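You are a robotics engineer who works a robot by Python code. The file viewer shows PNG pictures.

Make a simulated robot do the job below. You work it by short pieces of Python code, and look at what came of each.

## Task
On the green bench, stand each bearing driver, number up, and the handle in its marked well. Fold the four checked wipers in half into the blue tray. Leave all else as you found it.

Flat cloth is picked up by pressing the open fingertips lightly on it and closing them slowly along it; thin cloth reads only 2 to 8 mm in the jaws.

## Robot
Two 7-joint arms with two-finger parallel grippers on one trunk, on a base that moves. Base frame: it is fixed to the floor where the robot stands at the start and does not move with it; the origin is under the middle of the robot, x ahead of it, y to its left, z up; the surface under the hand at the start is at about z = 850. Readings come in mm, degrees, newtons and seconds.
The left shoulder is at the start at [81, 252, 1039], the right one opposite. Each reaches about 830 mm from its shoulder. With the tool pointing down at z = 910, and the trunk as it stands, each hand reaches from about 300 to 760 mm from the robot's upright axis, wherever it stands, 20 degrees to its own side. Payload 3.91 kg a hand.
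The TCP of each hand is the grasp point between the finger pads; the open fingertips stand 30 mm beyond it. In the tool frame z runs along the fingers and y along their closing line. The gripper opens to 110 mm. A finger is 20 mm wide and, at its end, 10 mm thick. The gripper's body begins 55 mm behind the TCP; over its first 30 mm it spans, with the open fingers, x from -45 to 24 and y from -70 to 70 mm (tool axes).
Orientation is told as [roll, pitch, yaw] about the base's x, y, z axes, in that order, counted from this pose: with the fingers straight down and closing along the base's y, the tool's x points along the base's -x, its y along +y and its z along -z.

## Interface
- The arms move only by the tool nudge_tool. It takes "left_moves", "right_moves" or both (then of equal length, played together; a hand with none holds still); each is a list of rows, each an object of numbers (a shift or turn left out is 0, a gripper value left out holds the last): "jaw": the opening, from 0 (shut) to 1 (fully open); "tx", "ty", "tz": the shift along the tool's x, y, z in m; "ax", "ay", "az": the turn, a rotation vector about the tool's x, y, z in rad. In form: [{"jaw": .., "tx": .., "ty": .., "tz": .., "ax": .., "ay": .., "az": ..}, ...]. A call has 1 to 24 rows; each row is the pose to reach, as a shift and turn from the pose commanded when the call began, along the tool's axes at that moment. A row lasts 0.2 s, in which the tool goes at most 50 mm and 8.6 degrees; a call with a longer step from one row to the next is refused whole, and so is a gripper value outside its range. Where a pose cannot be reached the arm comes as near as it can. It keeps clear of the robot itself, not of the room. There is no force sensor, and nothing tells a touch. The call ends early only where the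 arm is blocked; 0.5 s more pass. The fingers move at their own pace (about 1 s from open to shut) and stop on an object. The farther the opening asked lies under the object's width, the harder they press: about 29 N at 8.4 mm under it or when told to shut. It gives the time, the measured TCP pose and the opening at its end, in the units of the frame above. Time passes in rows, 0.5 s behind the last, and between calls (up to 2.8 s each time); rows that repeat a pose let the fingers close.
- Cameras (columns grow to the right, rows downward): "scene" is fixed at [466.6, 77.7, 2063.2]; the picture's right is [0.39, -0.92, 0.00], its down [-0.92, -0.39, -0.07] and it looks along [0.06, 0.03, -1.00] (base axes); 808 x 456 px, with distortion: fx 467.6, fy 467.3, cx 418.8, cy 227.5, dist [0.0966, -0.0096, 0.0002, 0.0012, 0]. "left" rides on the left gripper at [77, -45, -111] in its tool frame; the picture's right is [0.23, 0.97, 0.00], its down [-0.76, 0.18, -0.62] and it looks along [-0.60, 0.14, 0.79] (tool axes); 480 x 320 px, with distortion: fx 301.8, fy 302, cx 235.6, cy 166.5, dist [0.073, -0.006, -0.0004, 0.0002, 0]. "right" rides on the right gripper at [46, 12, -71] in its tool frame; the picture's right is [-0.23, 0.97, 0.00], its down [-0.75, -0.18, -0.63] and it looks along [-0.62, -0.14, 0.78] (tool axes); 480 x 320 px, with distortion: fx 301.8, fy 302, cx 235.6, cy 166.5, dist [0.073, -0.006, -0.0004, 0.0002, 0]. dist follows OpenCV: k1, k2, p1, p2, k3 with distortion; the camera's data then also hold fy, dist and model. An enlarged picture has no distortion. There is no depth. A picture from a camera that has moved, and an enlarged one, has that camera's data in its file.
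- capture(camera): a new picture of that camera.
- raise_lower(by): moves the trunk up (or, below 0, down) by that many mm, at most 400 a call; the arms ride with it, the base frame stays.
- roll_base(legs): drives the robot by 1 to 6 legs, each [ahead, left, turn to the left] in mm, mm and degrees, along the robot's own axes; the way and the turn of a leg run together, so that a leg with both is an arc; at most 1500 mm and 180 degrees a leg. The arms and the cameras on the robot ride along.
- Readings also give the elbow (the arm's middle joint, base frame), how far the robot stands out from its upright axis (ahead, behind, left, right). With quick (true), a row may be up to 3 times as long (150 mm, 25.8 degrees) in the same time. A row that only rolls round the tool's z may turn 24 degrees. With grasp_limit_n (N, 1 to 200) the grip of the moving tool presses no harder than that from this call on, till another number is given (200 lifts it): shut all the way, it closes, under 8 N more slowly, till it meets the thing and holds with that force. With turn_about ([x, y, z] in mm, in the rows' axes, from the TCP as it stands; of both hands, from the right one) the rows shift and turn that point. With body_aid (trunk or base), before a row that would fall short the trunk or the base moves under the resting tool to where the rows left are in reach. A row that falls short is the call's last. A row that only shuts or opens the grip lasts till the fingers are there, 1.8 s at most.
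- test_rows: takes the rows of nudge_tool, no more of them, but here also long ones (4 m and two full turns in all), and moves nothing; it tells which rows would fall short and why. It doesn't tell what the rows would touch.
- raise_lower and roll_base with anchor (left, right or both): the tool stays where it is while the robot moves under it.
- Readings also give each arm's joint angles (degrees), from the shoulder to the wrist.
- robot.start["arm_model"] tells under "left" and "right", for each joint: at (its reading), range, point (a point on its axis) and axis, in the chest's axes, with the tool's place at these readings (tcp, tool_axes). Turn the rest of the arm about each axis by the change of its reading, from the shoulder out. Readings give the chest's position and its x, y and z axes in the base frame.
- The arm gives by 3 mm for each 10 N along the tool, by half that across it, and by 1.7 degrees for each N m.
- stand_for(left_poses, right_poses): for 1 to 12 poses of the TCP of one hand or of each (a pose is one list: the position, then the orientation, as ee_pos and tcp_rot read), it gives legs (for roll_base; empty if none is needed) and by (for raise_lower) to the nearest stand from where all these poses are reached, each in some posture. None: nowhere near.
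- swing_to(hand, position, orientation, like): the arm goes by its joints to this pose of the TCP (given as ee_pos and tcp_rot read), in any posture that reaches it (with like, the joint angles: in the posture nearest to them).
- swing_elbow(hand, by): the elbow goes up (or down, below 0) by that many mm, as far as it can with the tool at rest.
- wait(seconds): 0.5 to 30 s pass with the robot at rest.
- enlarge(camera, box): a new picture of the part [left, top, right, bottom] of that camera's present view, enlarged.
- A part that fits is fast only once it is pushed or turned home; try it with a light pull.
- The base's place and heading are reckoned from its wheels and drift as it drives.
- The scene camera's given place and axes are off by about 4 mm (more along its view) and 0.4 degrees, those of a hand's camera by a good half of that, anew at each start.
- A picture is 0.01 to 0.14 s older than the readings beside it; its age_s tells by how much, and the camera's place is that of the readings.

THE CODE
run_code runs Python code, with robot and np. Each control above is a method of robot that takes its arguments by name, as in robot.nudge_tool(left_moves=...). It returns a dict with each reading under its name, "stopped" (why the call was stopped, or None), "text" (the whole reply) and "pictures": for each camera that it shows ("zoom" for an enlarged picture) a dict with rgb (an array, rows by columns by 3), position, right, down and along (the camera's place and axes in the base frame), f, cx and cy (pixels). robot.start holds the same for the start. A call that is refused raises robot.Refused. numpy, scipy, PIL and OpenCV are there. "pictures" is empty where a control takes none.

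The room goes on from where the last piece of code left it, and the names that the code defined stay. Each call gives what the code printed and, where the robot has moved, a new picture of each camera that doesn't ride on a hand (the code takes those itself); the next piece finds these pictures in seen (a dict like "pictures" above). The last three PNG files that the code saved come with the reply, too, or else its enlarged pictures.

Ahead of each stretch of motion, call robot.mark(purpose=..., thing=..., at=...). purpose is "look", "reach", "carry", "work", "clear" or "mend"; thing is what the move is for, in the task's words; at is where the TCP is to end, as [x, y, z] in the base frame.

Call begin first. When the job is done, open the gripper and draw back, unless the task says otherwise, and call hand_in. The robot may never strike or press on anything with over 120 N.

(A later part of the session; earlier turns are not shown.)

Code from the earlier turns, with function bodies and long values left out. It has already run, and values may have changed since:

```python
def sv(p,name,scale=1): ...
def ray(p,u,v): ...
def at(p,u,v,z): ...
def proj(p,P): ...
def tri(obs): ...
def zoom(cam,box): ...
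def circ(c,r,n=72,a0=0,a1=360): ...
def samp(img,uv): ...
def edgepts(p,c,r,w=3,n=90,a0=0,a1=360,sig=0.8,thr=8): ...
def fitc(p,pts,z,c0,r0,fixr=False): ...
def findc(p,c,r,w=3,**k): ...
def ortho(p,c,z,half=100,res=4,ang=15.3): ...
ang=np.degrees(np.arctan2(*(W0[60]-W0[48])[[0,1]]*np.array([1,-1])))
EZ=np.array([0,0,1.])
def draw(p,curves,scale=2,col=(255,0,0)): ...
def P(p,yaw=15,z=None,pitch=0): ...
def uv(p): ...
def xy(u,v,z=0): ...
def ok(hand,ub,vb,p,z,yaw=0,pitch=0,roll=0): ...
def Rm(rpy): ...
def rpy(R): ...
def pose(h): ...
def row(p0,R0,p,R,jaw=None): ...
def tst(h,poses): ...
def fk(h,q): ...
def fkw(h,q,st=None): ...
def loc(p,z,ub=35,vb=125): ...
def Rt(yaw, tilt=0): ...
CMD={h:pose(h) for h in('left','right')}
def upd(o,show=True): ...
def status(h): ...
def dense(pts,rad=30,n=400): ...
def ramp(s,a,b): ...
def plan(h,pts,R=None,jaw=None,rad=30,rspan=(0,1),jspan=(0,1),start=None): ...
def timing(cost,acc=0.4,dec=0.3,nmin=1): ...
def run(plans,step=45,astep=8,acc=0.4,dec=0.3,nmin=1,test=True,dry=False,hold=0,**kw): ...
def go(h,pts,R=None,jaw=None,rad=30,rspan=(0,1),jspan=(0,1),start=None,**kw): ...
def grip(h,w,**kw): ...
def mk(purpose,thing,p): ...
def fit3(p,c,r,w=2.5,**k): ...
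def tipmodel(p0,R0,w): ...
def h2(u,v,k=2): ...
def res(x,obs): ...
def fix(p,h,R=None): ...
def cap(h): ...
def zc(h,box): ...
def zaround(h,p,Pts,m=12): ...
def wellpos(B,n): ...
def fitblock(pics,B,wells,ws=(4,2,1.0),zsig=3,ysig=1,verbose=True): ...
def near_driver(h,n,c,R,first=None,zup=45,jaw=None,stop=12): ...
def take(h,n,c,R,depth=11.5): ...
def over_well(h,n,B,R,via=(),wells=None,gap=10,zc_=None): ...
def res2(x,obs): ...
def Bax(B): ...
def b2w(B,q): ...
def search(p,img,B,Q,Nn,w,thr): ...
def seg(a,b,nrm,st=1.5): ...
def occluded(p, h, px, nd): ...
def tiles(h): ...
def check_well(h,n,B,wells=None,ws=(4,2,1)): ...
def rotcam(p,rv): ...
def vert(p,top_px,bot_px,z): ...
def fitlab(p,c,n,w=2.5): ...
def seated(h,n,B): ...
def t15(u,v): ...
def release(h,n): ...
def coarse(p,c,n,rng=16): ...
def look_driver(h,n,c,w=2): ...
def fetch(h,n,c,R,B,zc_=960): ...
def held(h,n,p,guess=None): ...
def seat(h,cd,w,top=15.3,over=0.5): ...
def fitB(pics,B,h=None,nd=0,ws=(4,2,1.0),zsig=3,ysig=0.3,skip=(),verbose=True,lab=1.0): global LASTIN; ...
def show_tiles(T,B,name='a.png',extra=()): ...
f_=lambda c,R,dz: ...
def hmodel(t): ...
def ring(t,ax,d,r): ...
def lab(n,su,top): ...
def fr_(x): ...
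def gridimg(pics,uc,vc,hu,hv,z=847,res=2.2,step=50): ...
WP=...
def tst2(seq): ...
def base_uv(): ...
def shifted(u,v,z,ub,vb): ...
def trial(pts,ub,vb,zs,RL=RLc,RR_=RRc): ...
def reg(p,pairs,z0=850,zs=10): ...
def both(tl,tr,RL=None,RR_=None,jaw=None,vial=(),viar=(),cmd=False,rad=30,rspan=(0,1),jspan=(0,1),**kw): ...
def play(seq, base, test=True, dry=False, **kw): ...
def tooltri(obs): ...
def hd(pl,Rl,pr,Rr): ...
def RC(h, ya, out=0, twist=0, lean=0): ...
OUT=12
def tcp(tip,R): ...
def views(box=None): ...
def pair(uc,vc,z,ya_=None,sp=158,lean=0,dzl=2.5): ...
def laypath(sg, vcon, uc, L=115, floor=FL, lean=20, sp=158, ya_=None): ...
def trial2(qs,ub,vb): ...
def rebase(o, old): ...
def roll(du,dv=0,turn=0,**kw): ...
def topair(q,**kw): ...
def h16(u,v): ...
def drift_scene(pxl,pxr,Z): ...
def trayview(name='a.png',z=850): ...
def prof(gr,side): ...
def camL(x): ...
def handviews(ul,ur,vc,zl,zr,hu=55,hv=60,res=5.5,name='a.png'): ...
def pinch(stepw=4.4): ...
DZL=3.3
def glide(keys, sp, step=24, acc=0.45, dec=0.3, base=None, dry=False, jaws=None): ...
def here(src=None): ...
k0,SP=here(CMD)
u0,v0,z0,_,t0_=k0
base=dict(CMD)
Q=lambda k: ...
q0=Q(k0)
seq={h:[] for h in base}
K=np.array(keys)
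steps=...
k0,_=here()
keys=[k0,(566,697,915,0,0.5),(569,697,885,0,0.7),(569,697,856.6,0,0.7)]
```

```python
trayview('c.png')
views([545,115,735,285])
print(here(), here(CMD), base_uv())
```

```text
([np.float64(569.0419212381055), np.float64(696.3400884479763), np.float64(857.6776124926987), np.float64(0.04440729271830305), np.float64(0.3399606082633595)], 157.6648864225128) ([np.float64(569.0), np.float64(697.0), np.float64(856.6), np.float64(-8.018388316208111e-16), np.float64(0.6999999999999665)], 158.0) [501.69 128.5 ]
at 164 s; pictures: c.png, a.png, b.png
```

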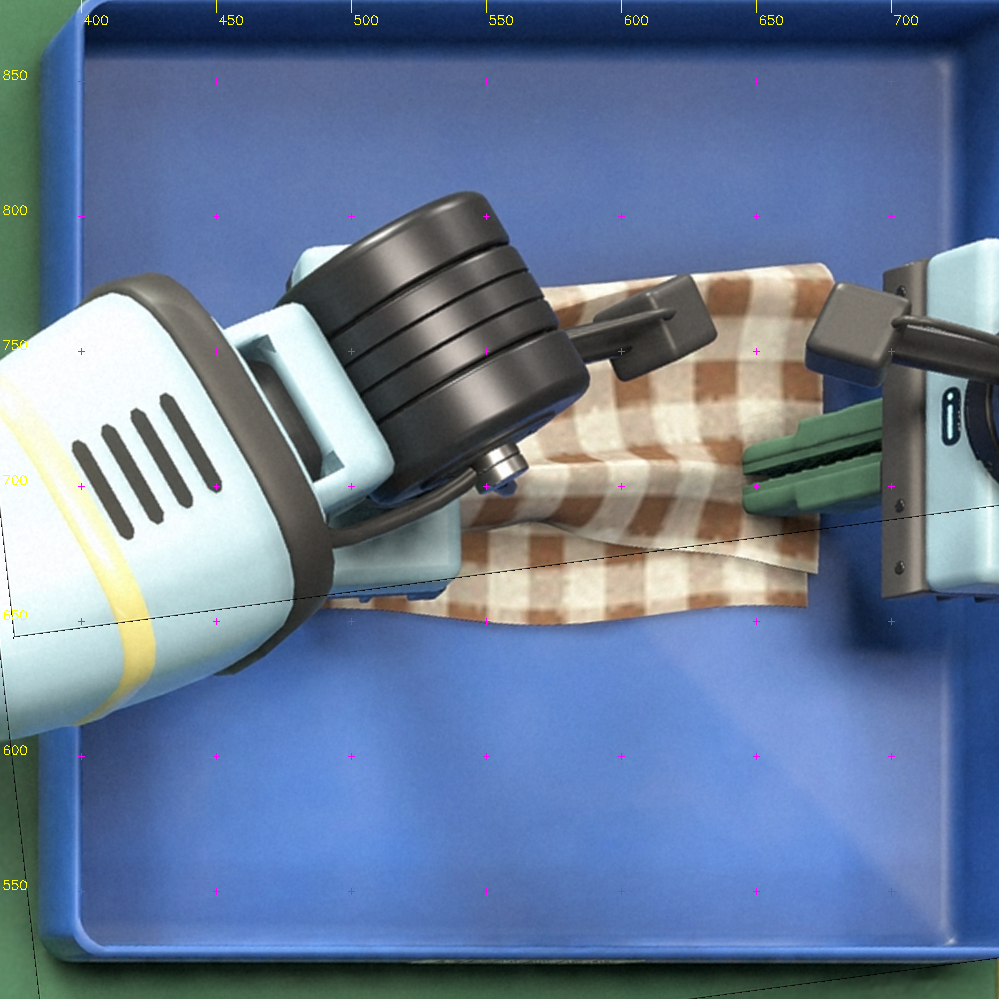

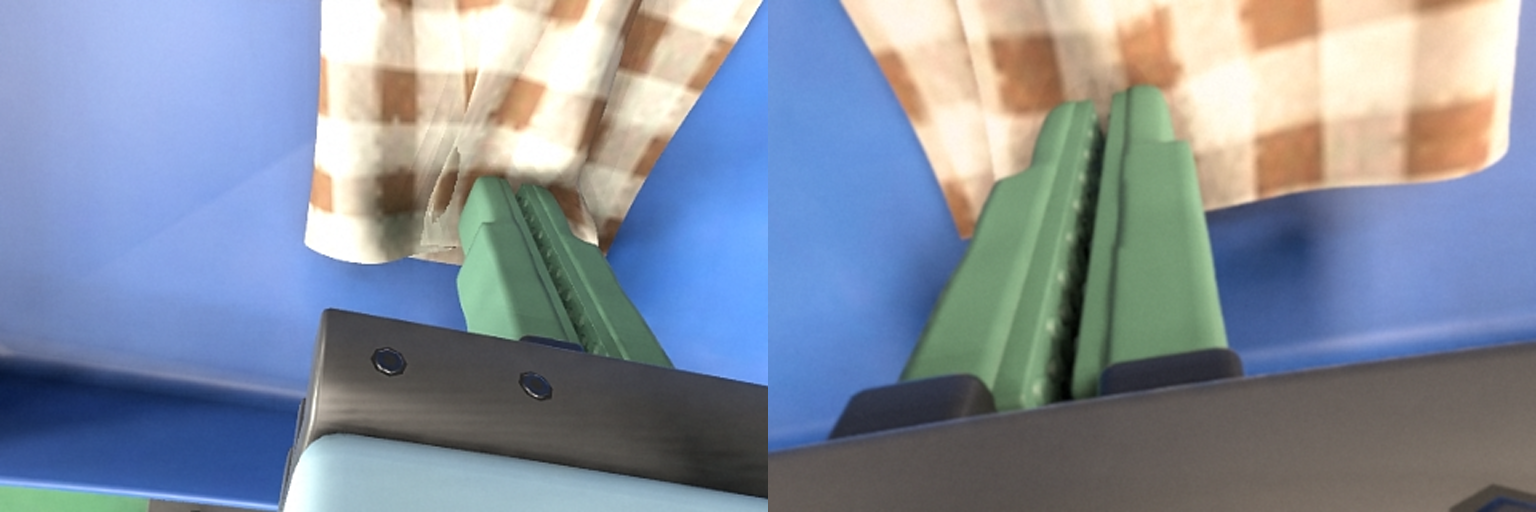

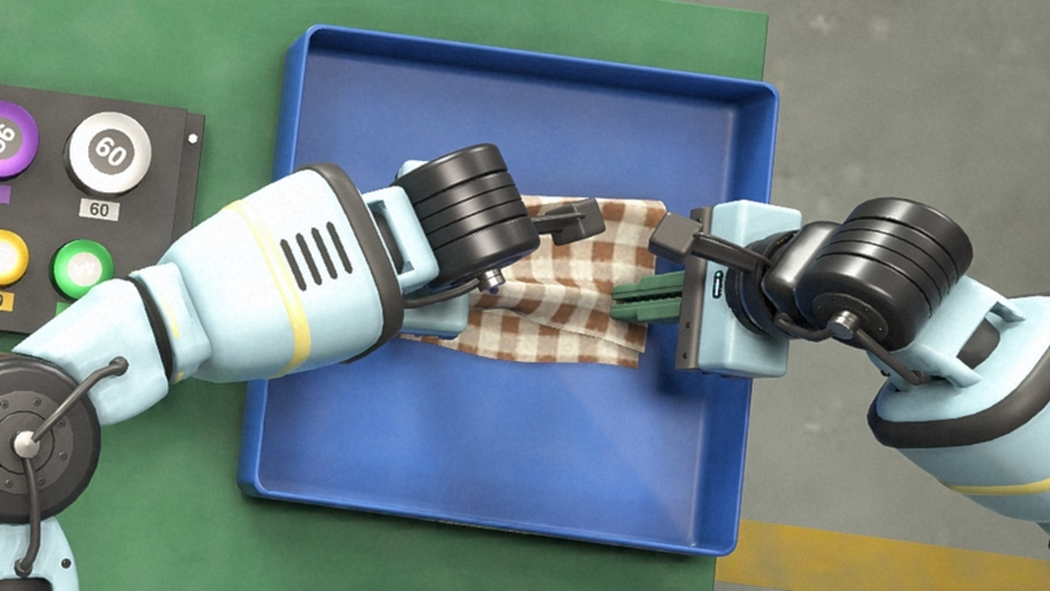

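```python
sv(zc('left',[170,0,430,190]),'a.png',1.6)
handviews(520,620,712,858,856,hu=75,hv=80,res=5,name='b.png')
sv(zoom('scene',[610,165,680,225]),'c.png',1.3)
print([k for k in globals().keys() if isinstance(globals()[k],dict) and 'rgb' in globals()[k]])
```

```text
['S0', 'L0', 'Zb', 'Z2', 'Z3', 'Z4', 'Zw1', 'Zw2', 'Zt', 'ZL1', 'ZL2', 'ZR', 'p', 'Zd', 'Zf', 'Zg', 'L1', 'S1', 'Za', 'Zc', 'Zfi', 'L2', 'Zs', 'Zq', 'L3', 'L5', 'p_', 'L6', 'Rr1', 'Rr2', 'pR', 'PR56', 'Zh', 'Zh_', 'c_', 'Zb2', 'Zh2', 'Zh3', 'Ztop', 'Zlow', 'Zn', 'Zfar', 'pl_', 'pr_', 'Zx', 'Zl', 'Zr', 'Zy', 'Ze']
at 164 s; pictures: a.png, b.png, c.png
```

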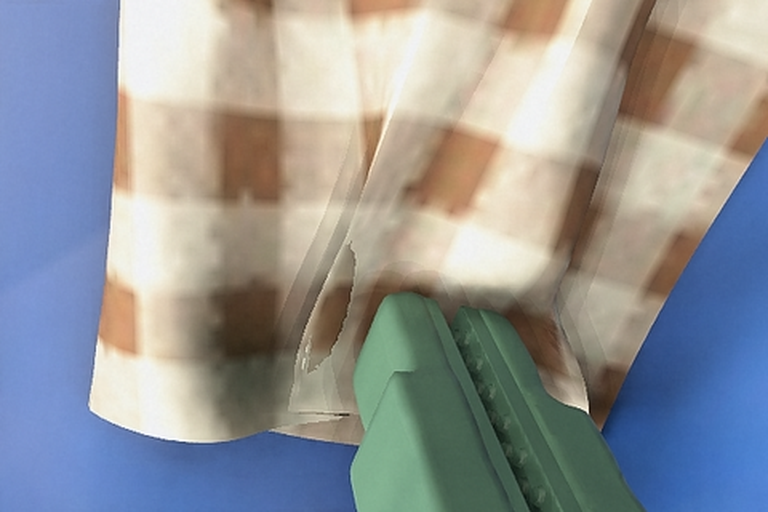

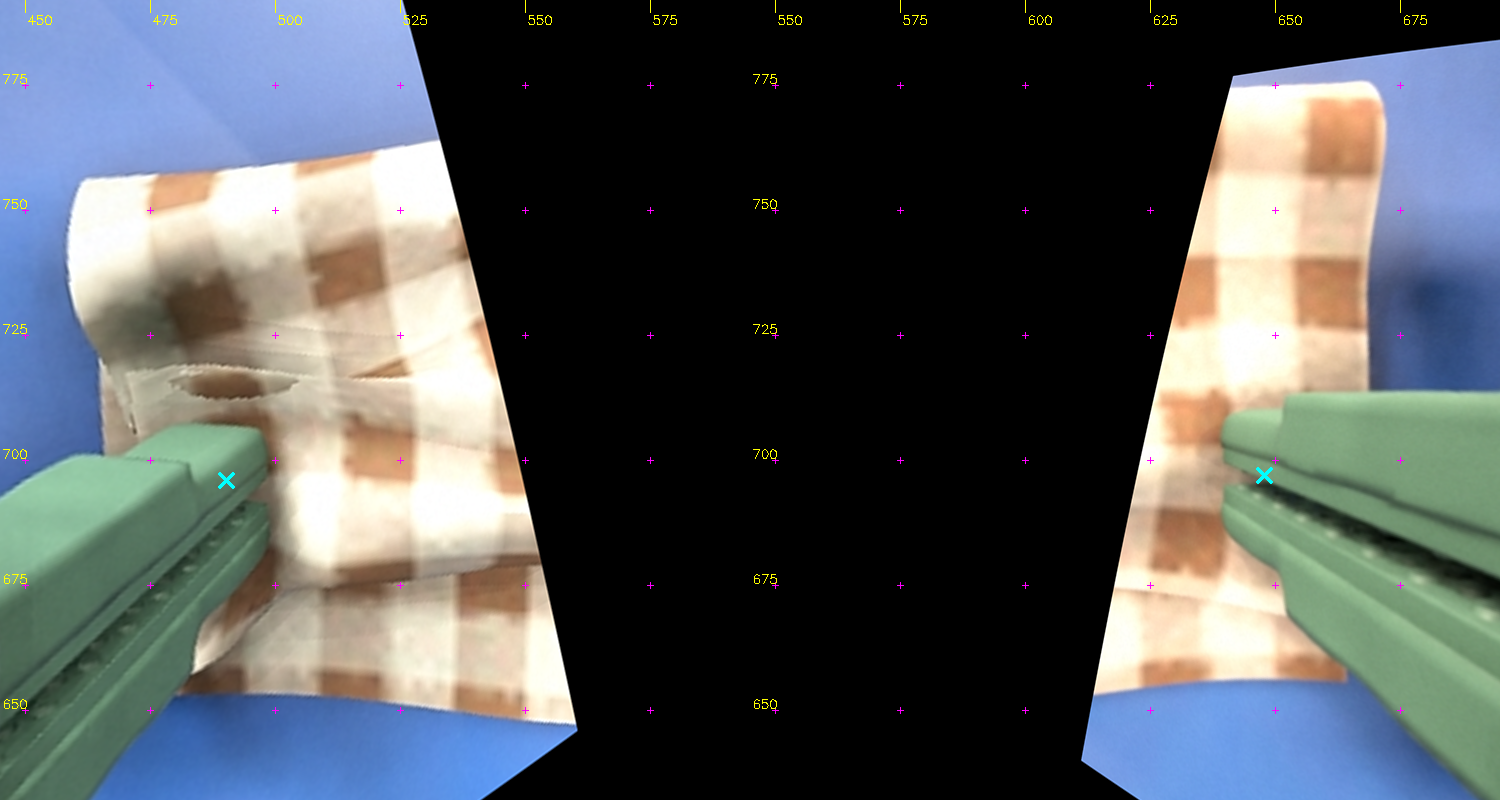

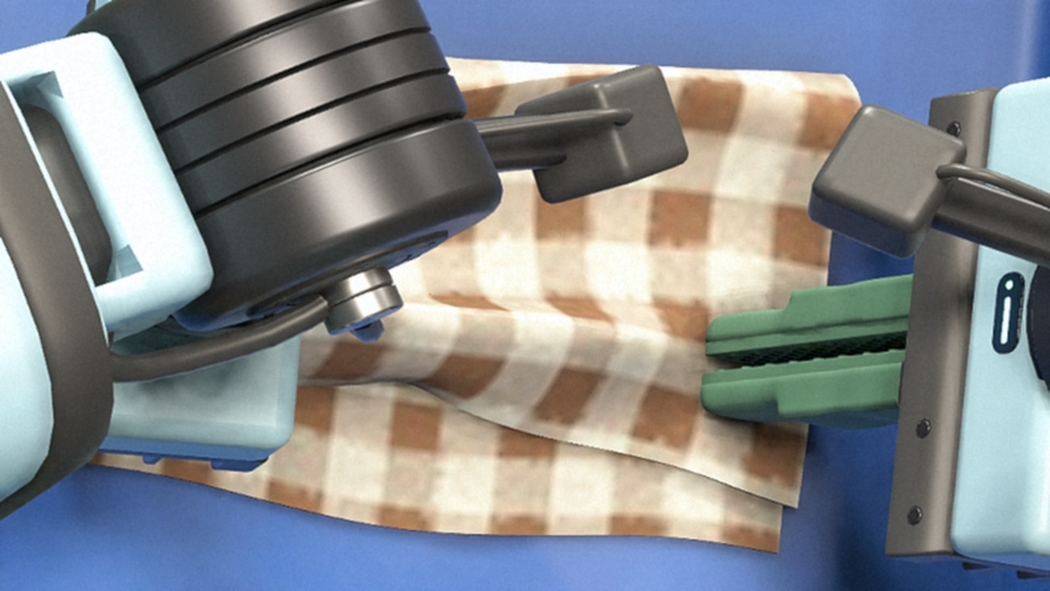

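```python
pL,RL0=CMD['left']; pR_,RR0=CMD['right']
d=xy(-8,68,0)
tl=pL+d-0.8*EZ; tr=pR_+d-2.6*EZ
mk('carry','brown checked wiper',tl)
both(tl,tr,cmd=True,vial=[pL+0.04*d-0.2*EZ],viar=[pR_+0.04*d-1.7*EZ],rad=2,step=14)
handviews(510,610,780,858,856,hu=75,hv=80,res=5,name='b.png')
trayview('c.png')
```

```text
left uv [475.06 762.99] z 890.4 err [-1.12  0.43  1.96] [0.2, 12.3, 106.1] w 3.0 q [130.4, 8.2, -96.0, 58.0, -73.3, 80.3, -41.7]
right uv [646.27 763.73] z 882.6 err [-2.22 -0.64  2.56] [0.1, 12.1, -74.3] w 3.0 q [122.4, 28.2, -82.4, 71.8, -84.6, 87.8, -45.6]
at 166 s; pictures: scene, b.png, c.png
```

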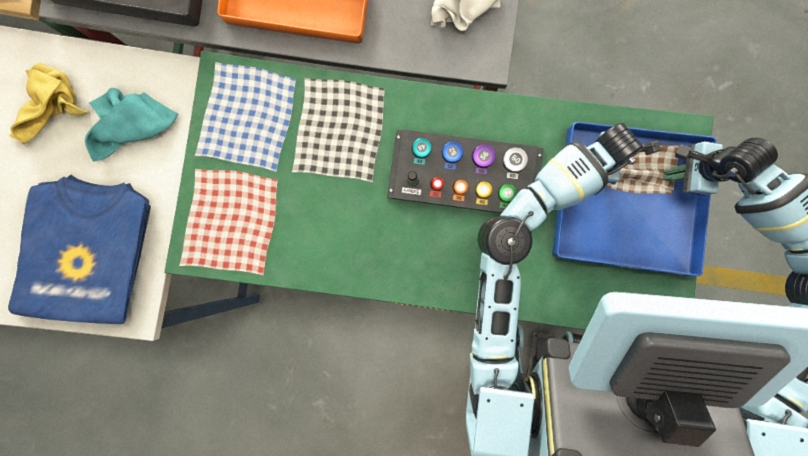

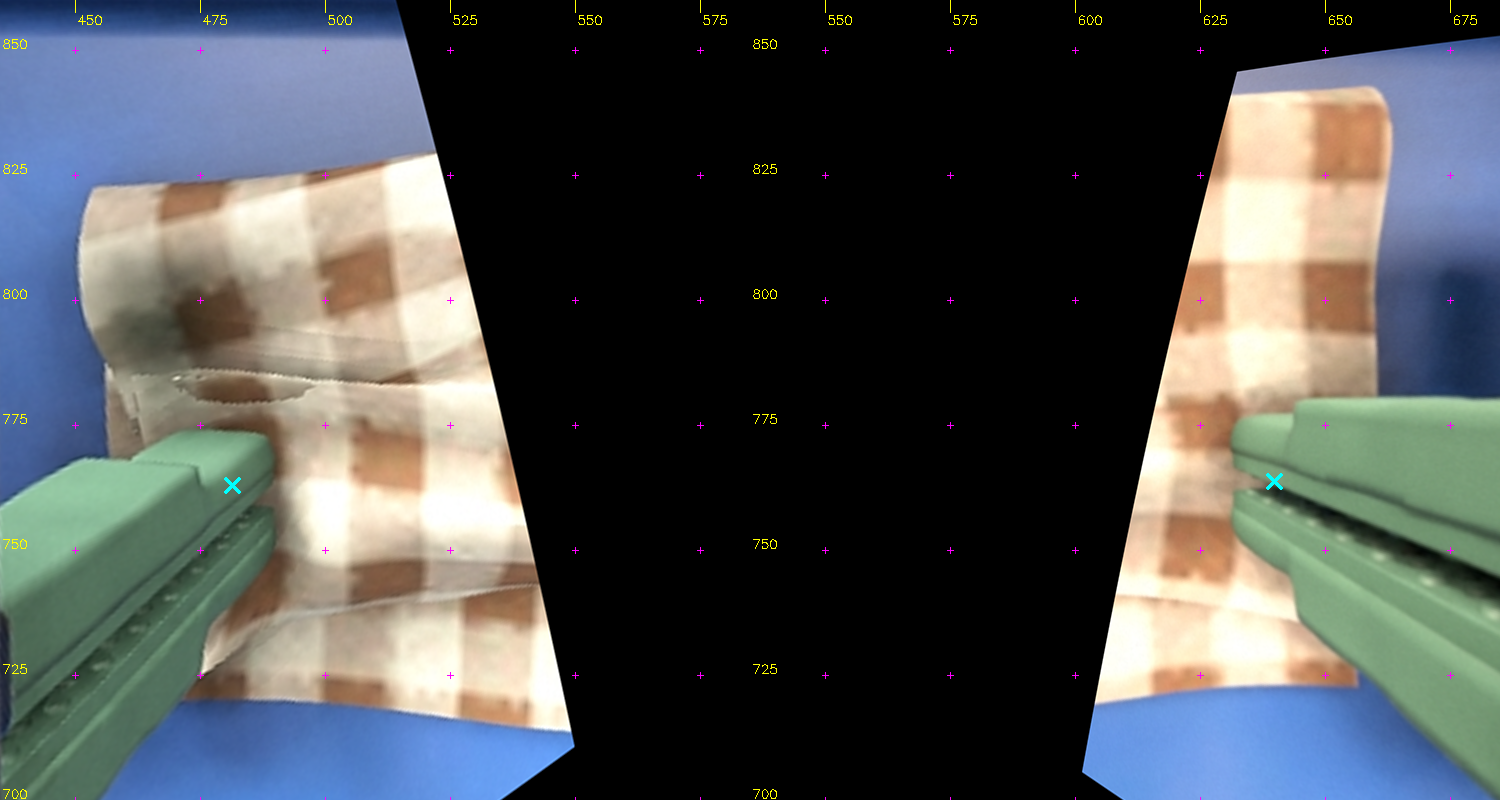

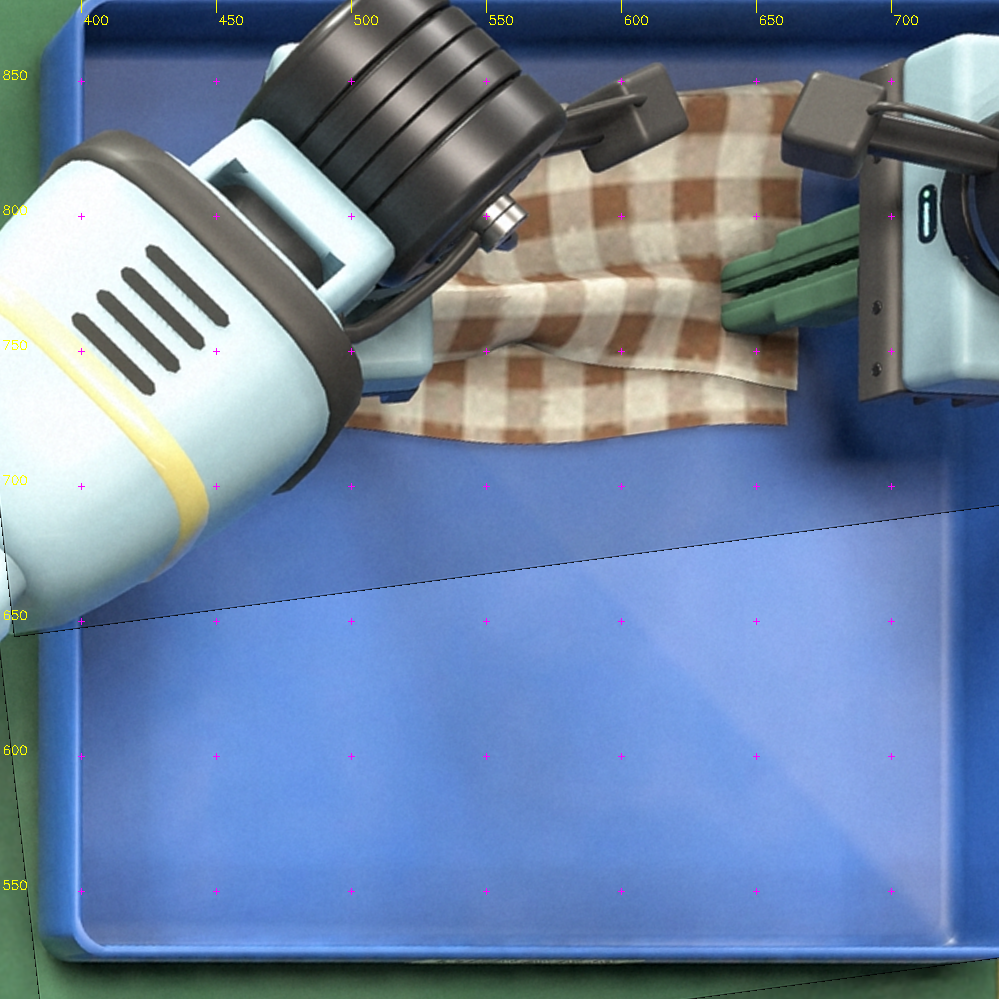

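```python
print(WP)
for ub,vb in ((-165,165),(-165,150)):
    print(ub,vb,trial2([pair(-202,777,945),pair(-202,777,851),pair(-202,777,960),pair(-195,700,1040),pair(-170,580,1048)],ub,vb))
Zk=zoom('scene',[190,50,395,190]); Zk2=zoom('scene',[285,70,395,190])
sv(gridimg([Zk,Zk2],-205,780,135,150,z=848,res=3.2),'a.png')
```

```text
{'brown': ((-283, 509.5), (-124, 501.5)), 'red': ((-523, 506), (-366, 507.5)), 'black': ((-282, 783), (-123, 783)), 'blue': ((-524, 788), (-366, 777))}
-165 165 every row is in reach
-165 150 every row is in reach
at 166 s; pictures: scene, a.png
```

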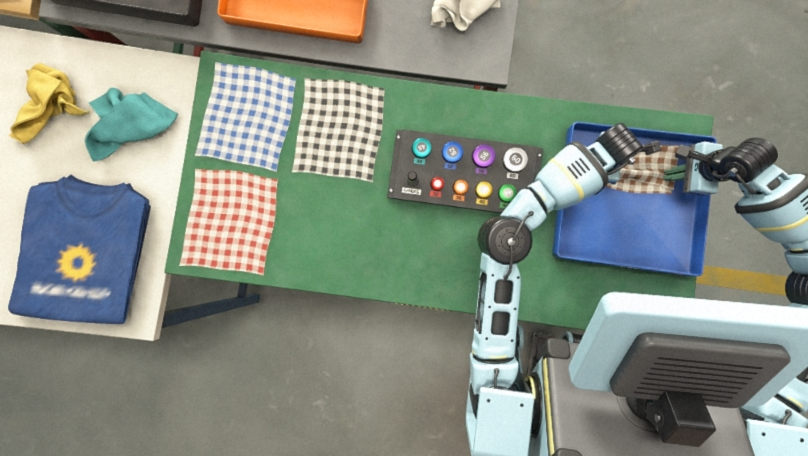

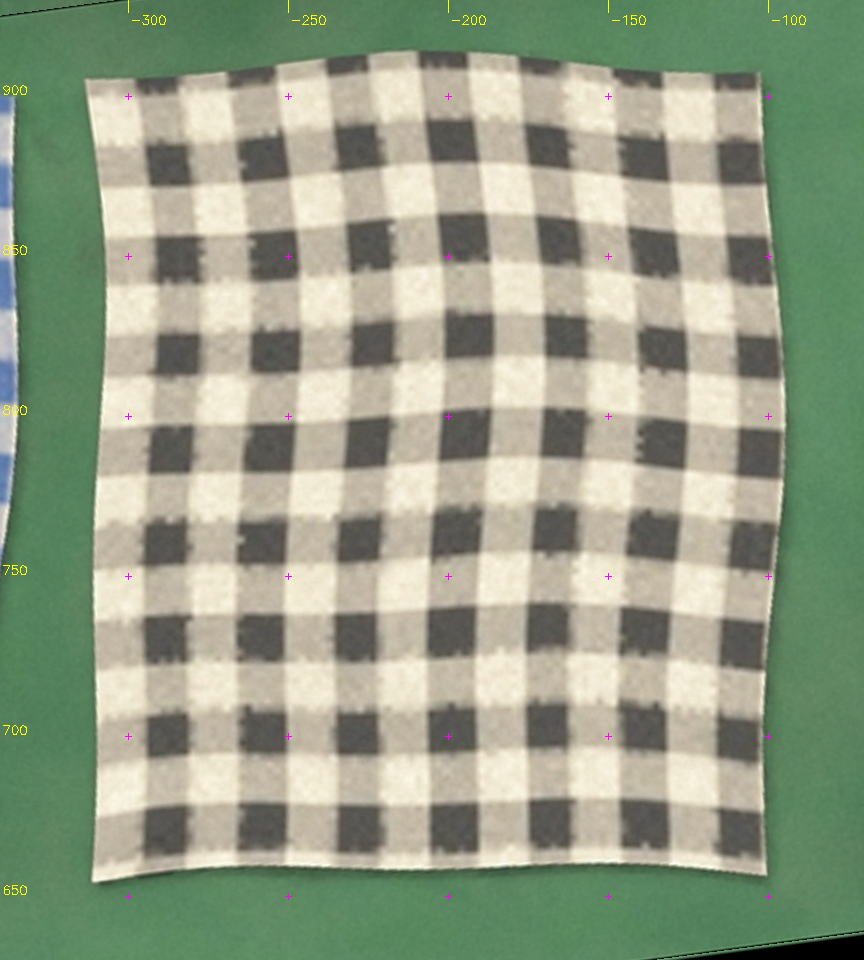

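```python
k0,sp0=here(CMD); print(k0,sp0)
b=base_uv(); uc=b[0]-37; vc=b[1]+622
q=pair(uc,vc,948,dzl=3.3)
mk('clear','brown checked wiper',q['left'][0])
pl,pr=CMD['left'][0],CMD['right'][0]
topair(q,jaw=46,vial=[pl+72*EZ],viar=[pr+76*EZ],rad=45,jspan=(0.25,0.95),step=42)
mk('reach','black checked wiper',pair(-202,777,948)['left'][0])
o=roll((-165-b[0])/1.02,(155-b[1]))
views()
```

```text
[np.float64(561.0), np.float64(765.0), np.float64(854.9000000000001), np.float64(-3.5717885129568193e-16), np.float64(0.6999999999999665)] 158.0
left uv [379.84 751.3 ] z 979.1 err [ 0.97 -0.17 -1.54] [0.0, 11.7, 105.4] w 46.2 q [137.6, 21.7, -92.2, 67.0, -70.8, 89.6, -44.6]
right uv [550.56 751.76] z 971.4 err [ 1.48 -0.28 -2.64] [-0.3, 12.0, -74.5] w 46.2 q [130.9, 15.0, -80.9, 64.3, -80.5, 93.7, -37.9]
base [-167.83  157.84] 16.3 took 6.3 tips [array([-285.95,  775.75]), array([-128.63,  776.44])] w 46.2 46.2
at 174 s; pictures: scene, a.png
```

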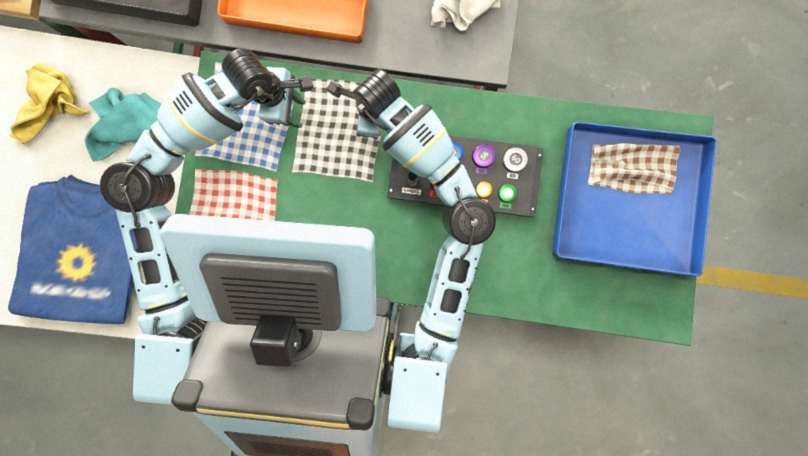

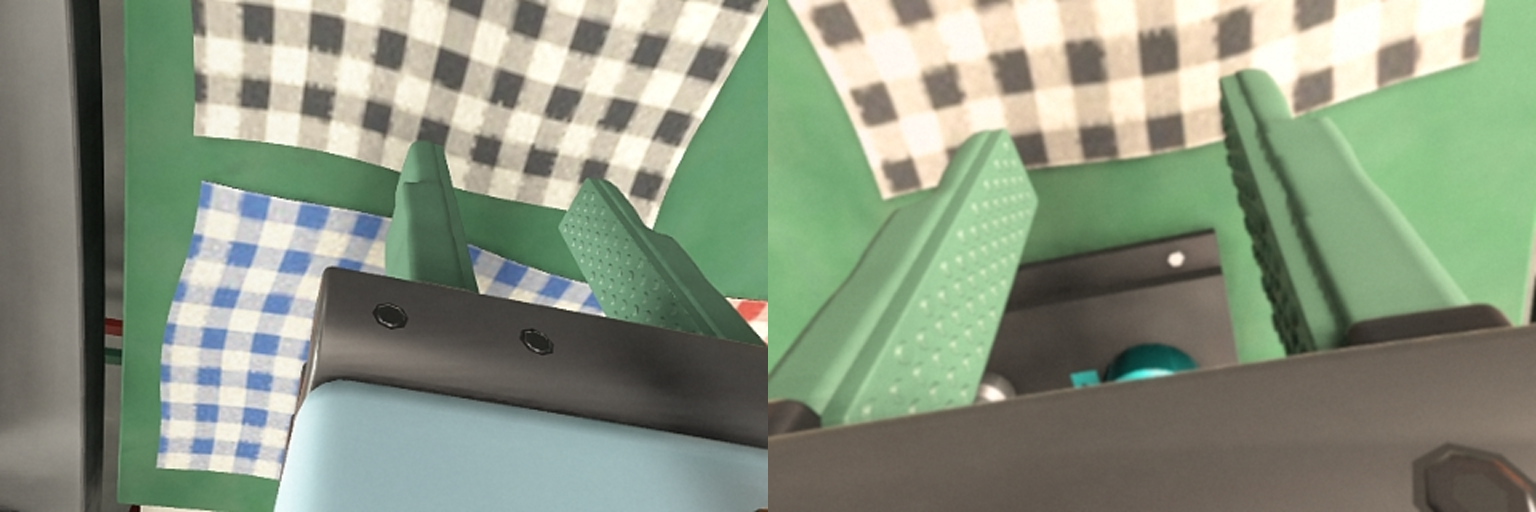

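```python
pl_=cap('left'); pr_=cap('right')
reg(pl_,[((194,134),(-313,906)),((654,229),(-311,654))],z0=852)
reg(pr_,[((883-768,200),(-101,657)),((1478-768,58),(-102,908))],z0=848)
handviews(-265,-140,780,852,848,hu=75,hv=145,res=3.4,name='a.png')
trayview('b.png')
```

```text
offset u,v and z [-13.32  39.69 769.5 ] res [-1.9 -1.1  1.9  1.1 -8.2]
offset u,v and z [-16.67 -43.28 796.16] res [ 0.9  0.5 -0.9 -0.5 -5.2]
at 174 s; pictures: a.png, b.png
```

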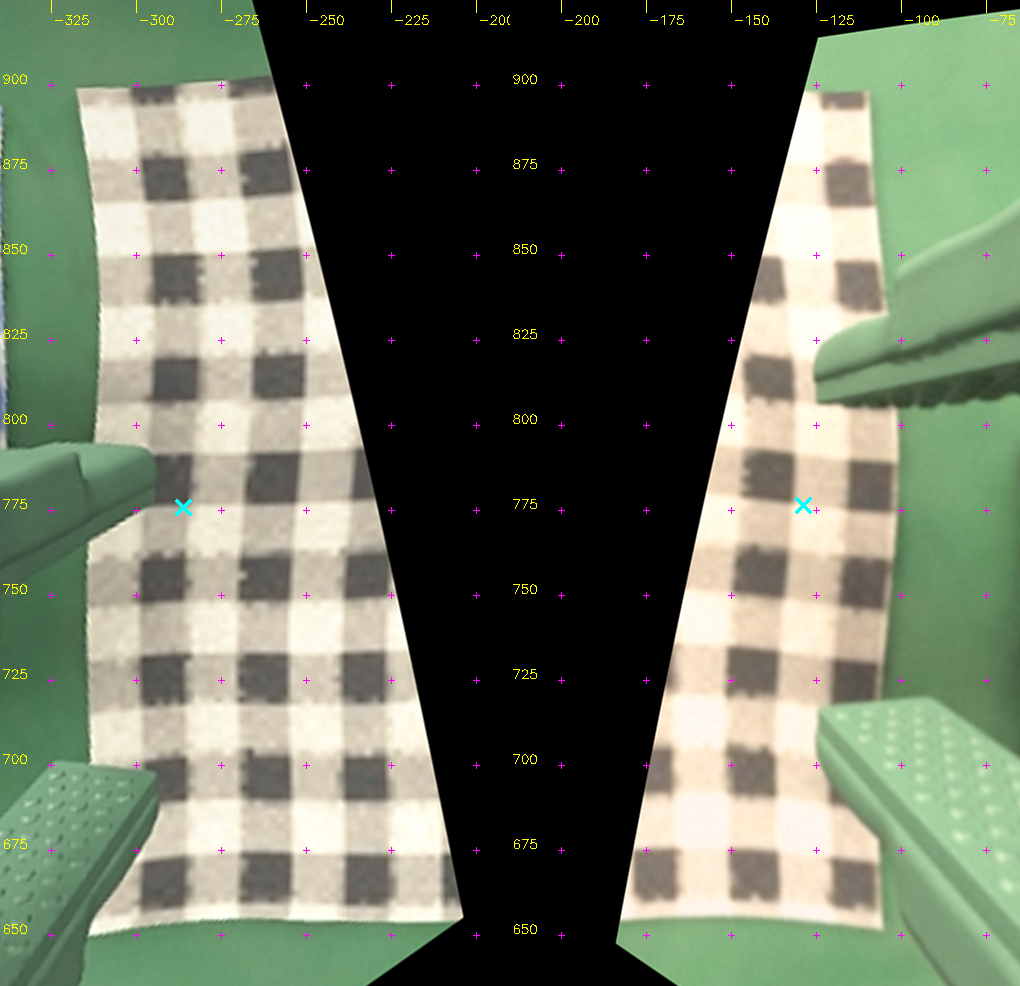

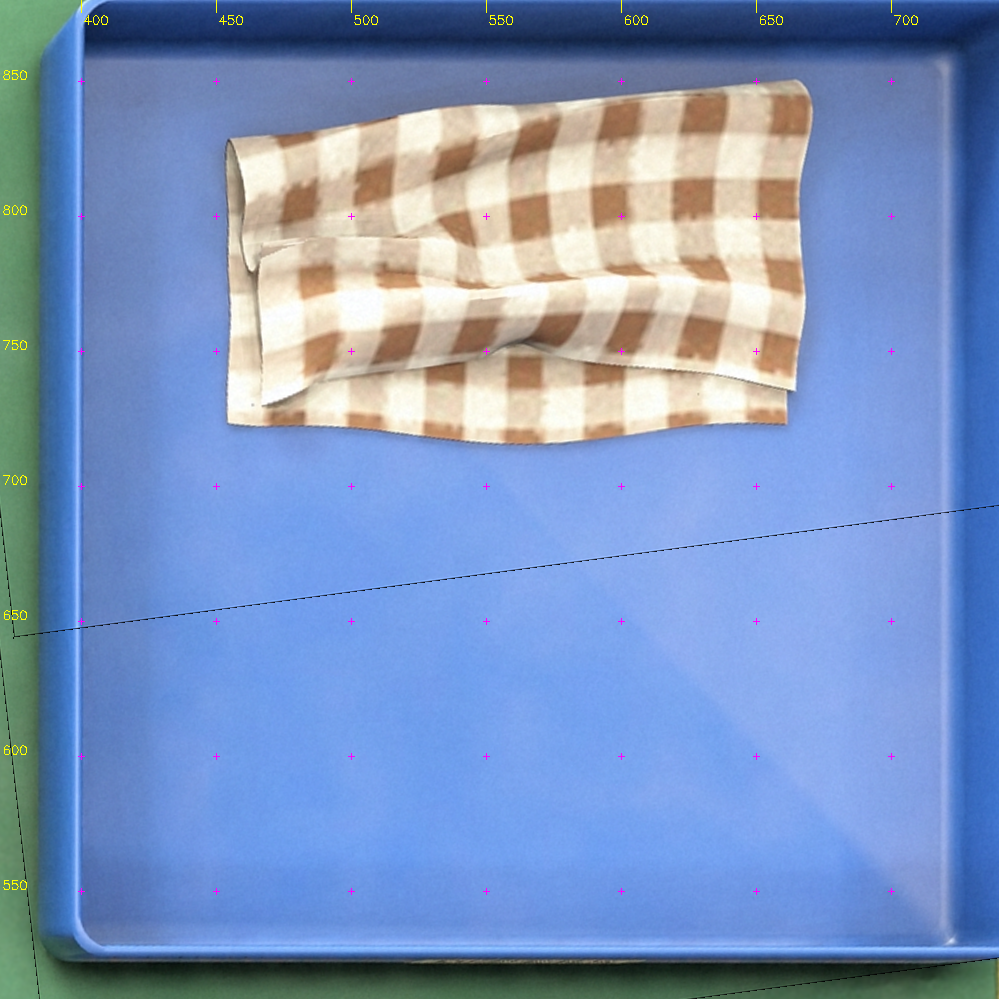

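```python
RLp=RC('left',ang,OUT); RRp=RC('right',ang,OUT)
tl=tcp(xy(-285.5,770.5,852.6),RLp); tr=tcp(xy(-127.5,770,847.0),RRp)
mk('reach','black checked wiper',tl)
both(tl,tr,RLp,RRp,vial=[tl+25*EZ],viar=[tr+25*EZ],rad=15,step=36,dec=0.2)
for h in('left','right'): p0,R0=pose(h); print(h,'tip z',(p0+30*R0[:,2])[2])
handviews(-285,-127,772,851,846,hu=50,hv=60,res=6,name='a.png')
```

```text
left uv [-291.53  770.78] z 885.3 err [ 0.32 -0.13  3.36] [-0.2, 11.9, 105.3] w 46.2 q [129.4, 24.3, -94.6, 73.6, -76.4, 80.6, -42.7]
right uv [-121.14  769.26] z 878.3 err [-0.69 -0.31  1.96] [0.0, 12.0, -74.8] w 45.9 q [122.5, 18.1, -84.0, 71.5, -85.8, 85.3, -35.6]
left tip z 855.9449092892944
right tip z 848.9555719779858
at 175 s; pictures: scene, a.png
```

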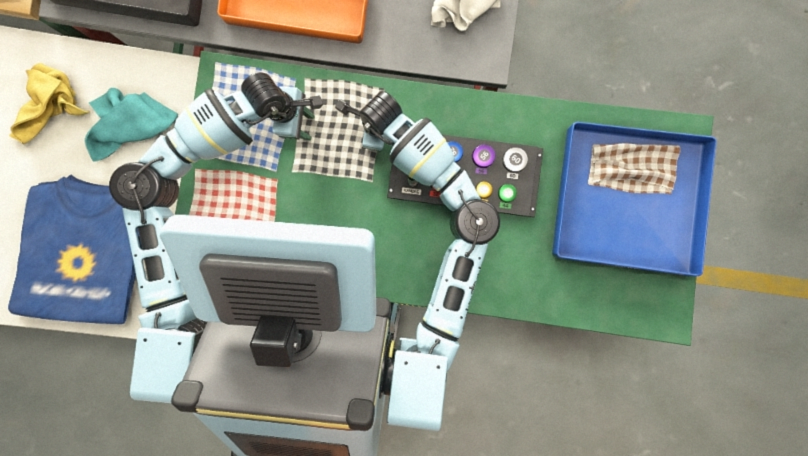

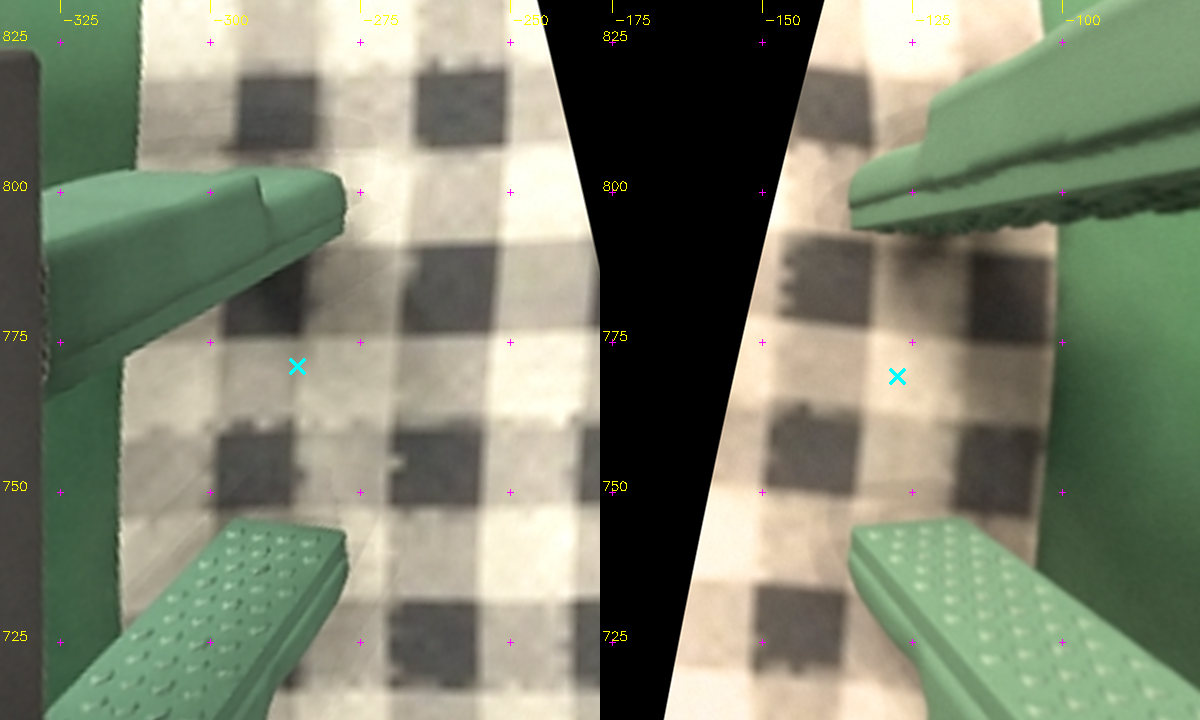

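```python
mk('work','black checked wiper',CMD['left'][0])
pinch()
views([270,70,400,190])
```

```text
took 9.1
left [-0.28 -0.73  3.46] [-0.3, 12.0, 105.2] w 2.3
right [-0.79  0.79  1.66] [0.0, 11.8, -74.7] w 5.0
at 184 s; pictures: scene, a.png, b.png
```

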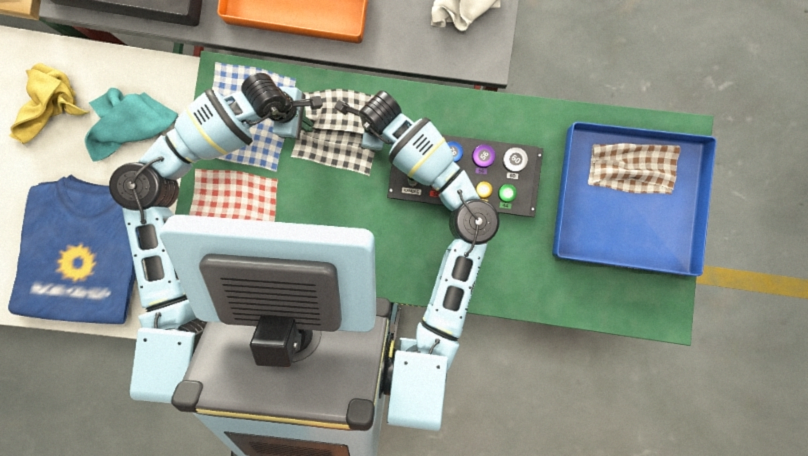

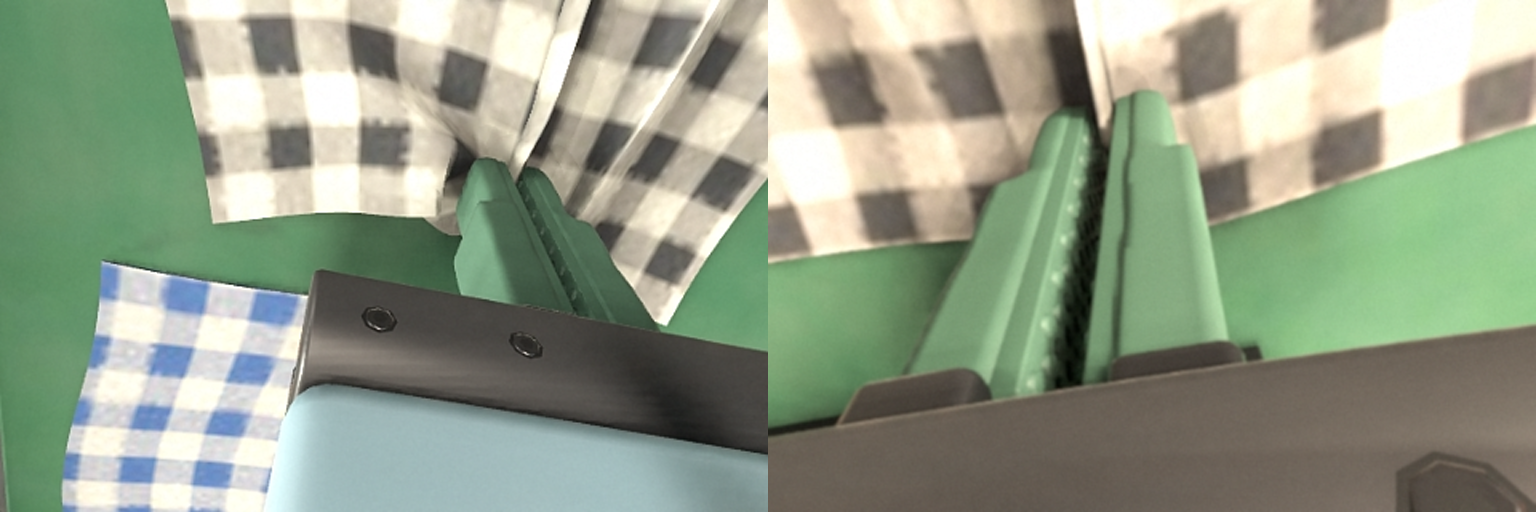

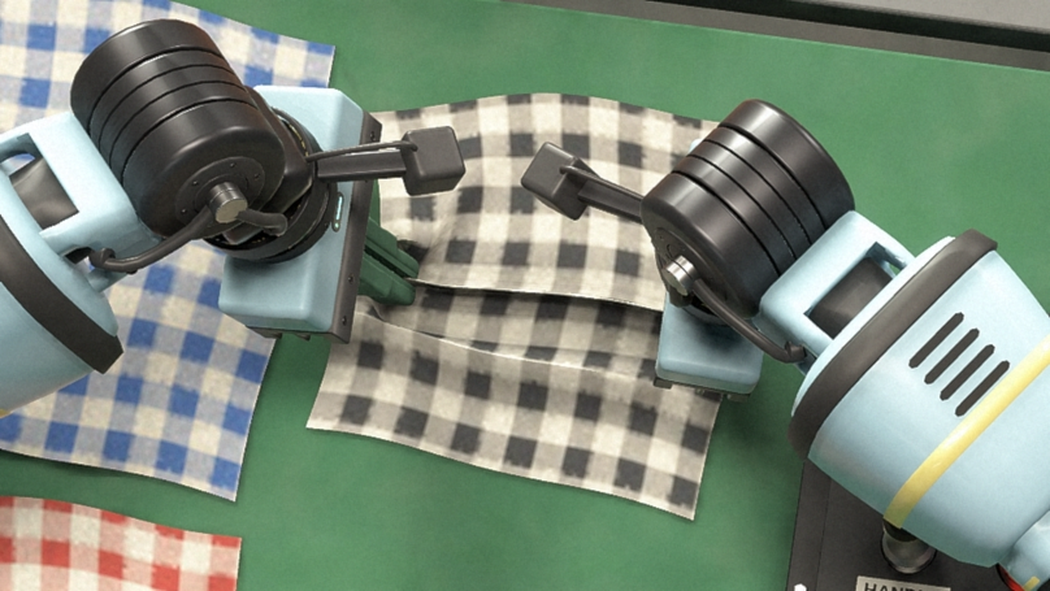

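```python
k0,sp0=here(); print(k0,sp0)
b=base_uv()
keys=[k0,(k0[0],k0[1]-4,925,0,0),(k0[0]+10,735,1008,0,0),(b[0]+2,660,1044,0,0),(b[0]+35,b[1]+417,1048,0,0)]
mk('carry','black checked wiper',pair(*keys[-1][:3])['left'][0])
glide(keys,158,step=34,acc=0.3,dec=0.25)
views([280,130,420,260])
```

```text
[np.float64(-206.61737795226873), np.float64(769.8168577609828), np.float64(852.344976280647), np.float64(0.14278824144290148), np.float64(-0.2754583471425641)] 156.50734365497615
left tip [-213.44  576.41] 1049.5 err [ 1.35  1.77 -1.74] w 2.3 q [151.7, 26.2, -84.0, 103.3, -58.3, 89.5, -9.5]
right tip [-53.08 575.13] 1043.4 err [ 0.76 -0.95 -1.34] w 2.3 q [140.6, 39.4, -70.5, 111.6, -62.6, 100.0, -8.8]
at 188 s; pictures: scene, a.png, b.png
```

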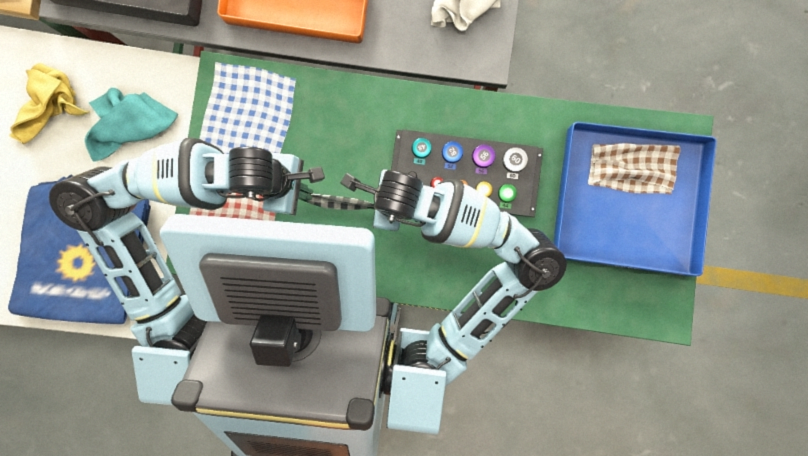

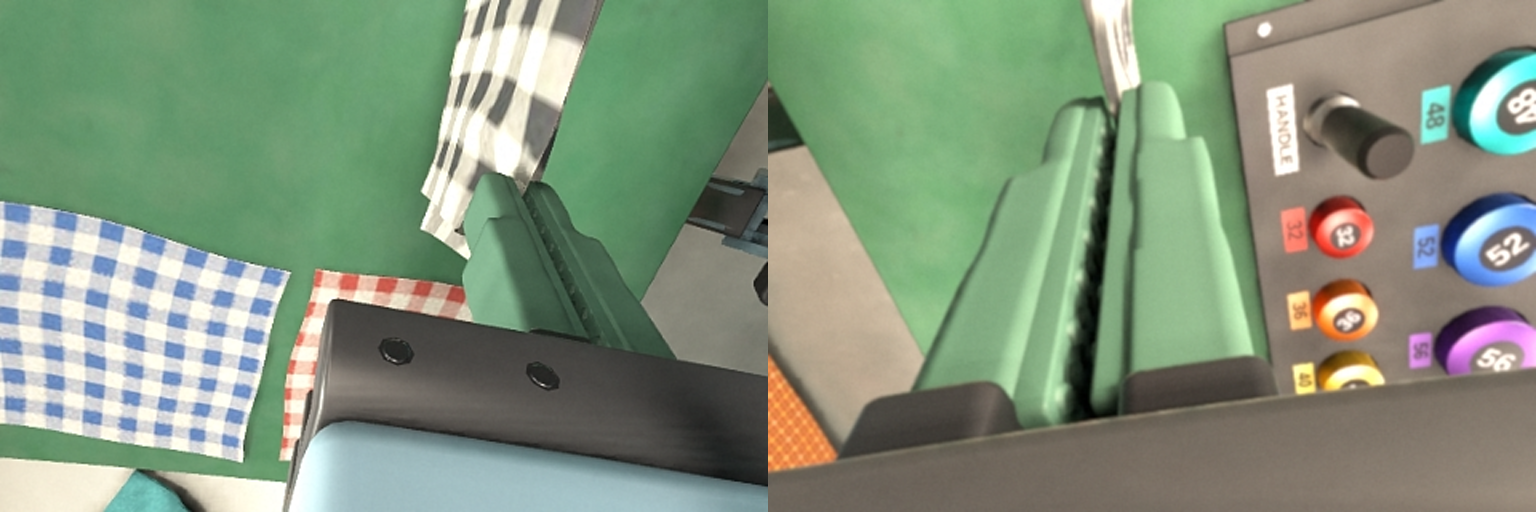

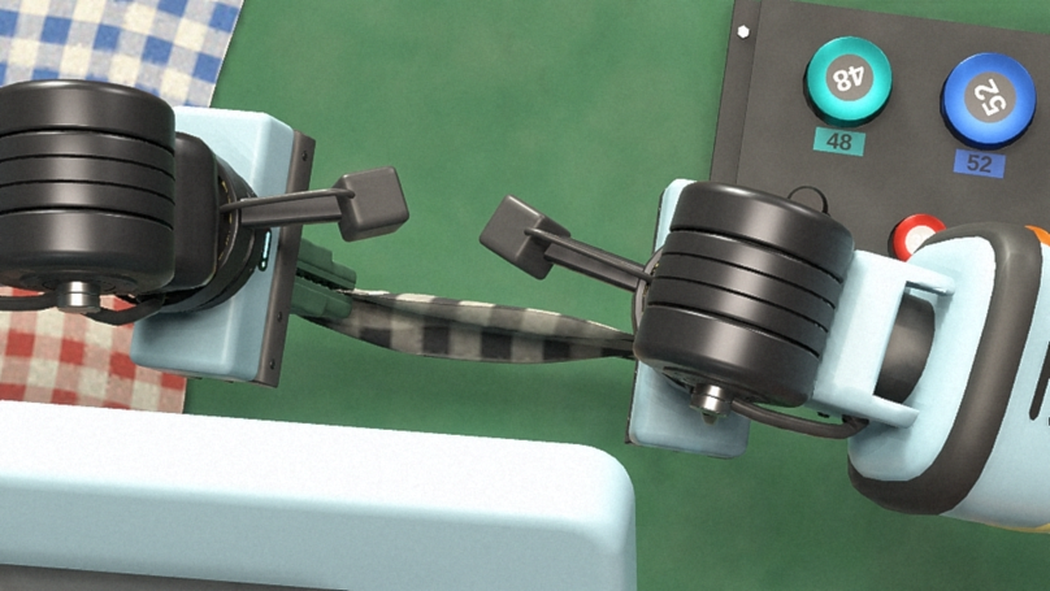

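```python
Zl=zc('left',[235,60,385,180]); sv(Zl,'a.png',1.5)
pl_=cap('left')
def onu(p,px,u_):
    c=np.array(p['position']); a=at(p,*px,800.0); d=a-c
    t=(u_-uv(c)[0])/uv(d)[0]; x=c+t*d; return np.r_[uv(x),x[2]]
for px in ((420,192),(420,230)):
    print([onu(pl_,h2(*px,k=1.6),u_).round(0) for u_ in(-245,-240,-235,-230)])
print(Zl['rgb'].shape)
```

```text
[array([-245.,  583.,  943.]), array([-240.,  586.,  961.]), array([-235.,  590.,  979.]), array([-230.,  594.,  997.])]
[array([-245.,  590., 1002.]), array([-240.,  594., 1016.]), array([-235.,  597., 1030.]), array([-230.,  600., 1043.])]
(320, 480, 3)
at 188 s; pictures: a.png
```

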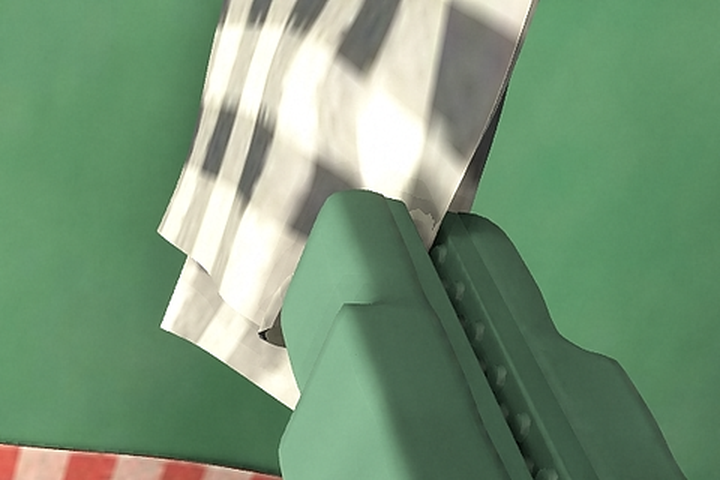

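```python
b=base_uv()
mk('carry','black checked wiper',pair(555,550,1048)['left'][0])
o=roll((520-b[0])/1.01,(132-b[1]))
views([545,170,735,300])
```

```text
base [520.57 130.1 ] 16.2 took 7.1 tips [array([479.23, 551.42]), array([639.45, 550.22])] w 2.3 2.3
at 196 s; pictures: scene, a.png, b.png
```

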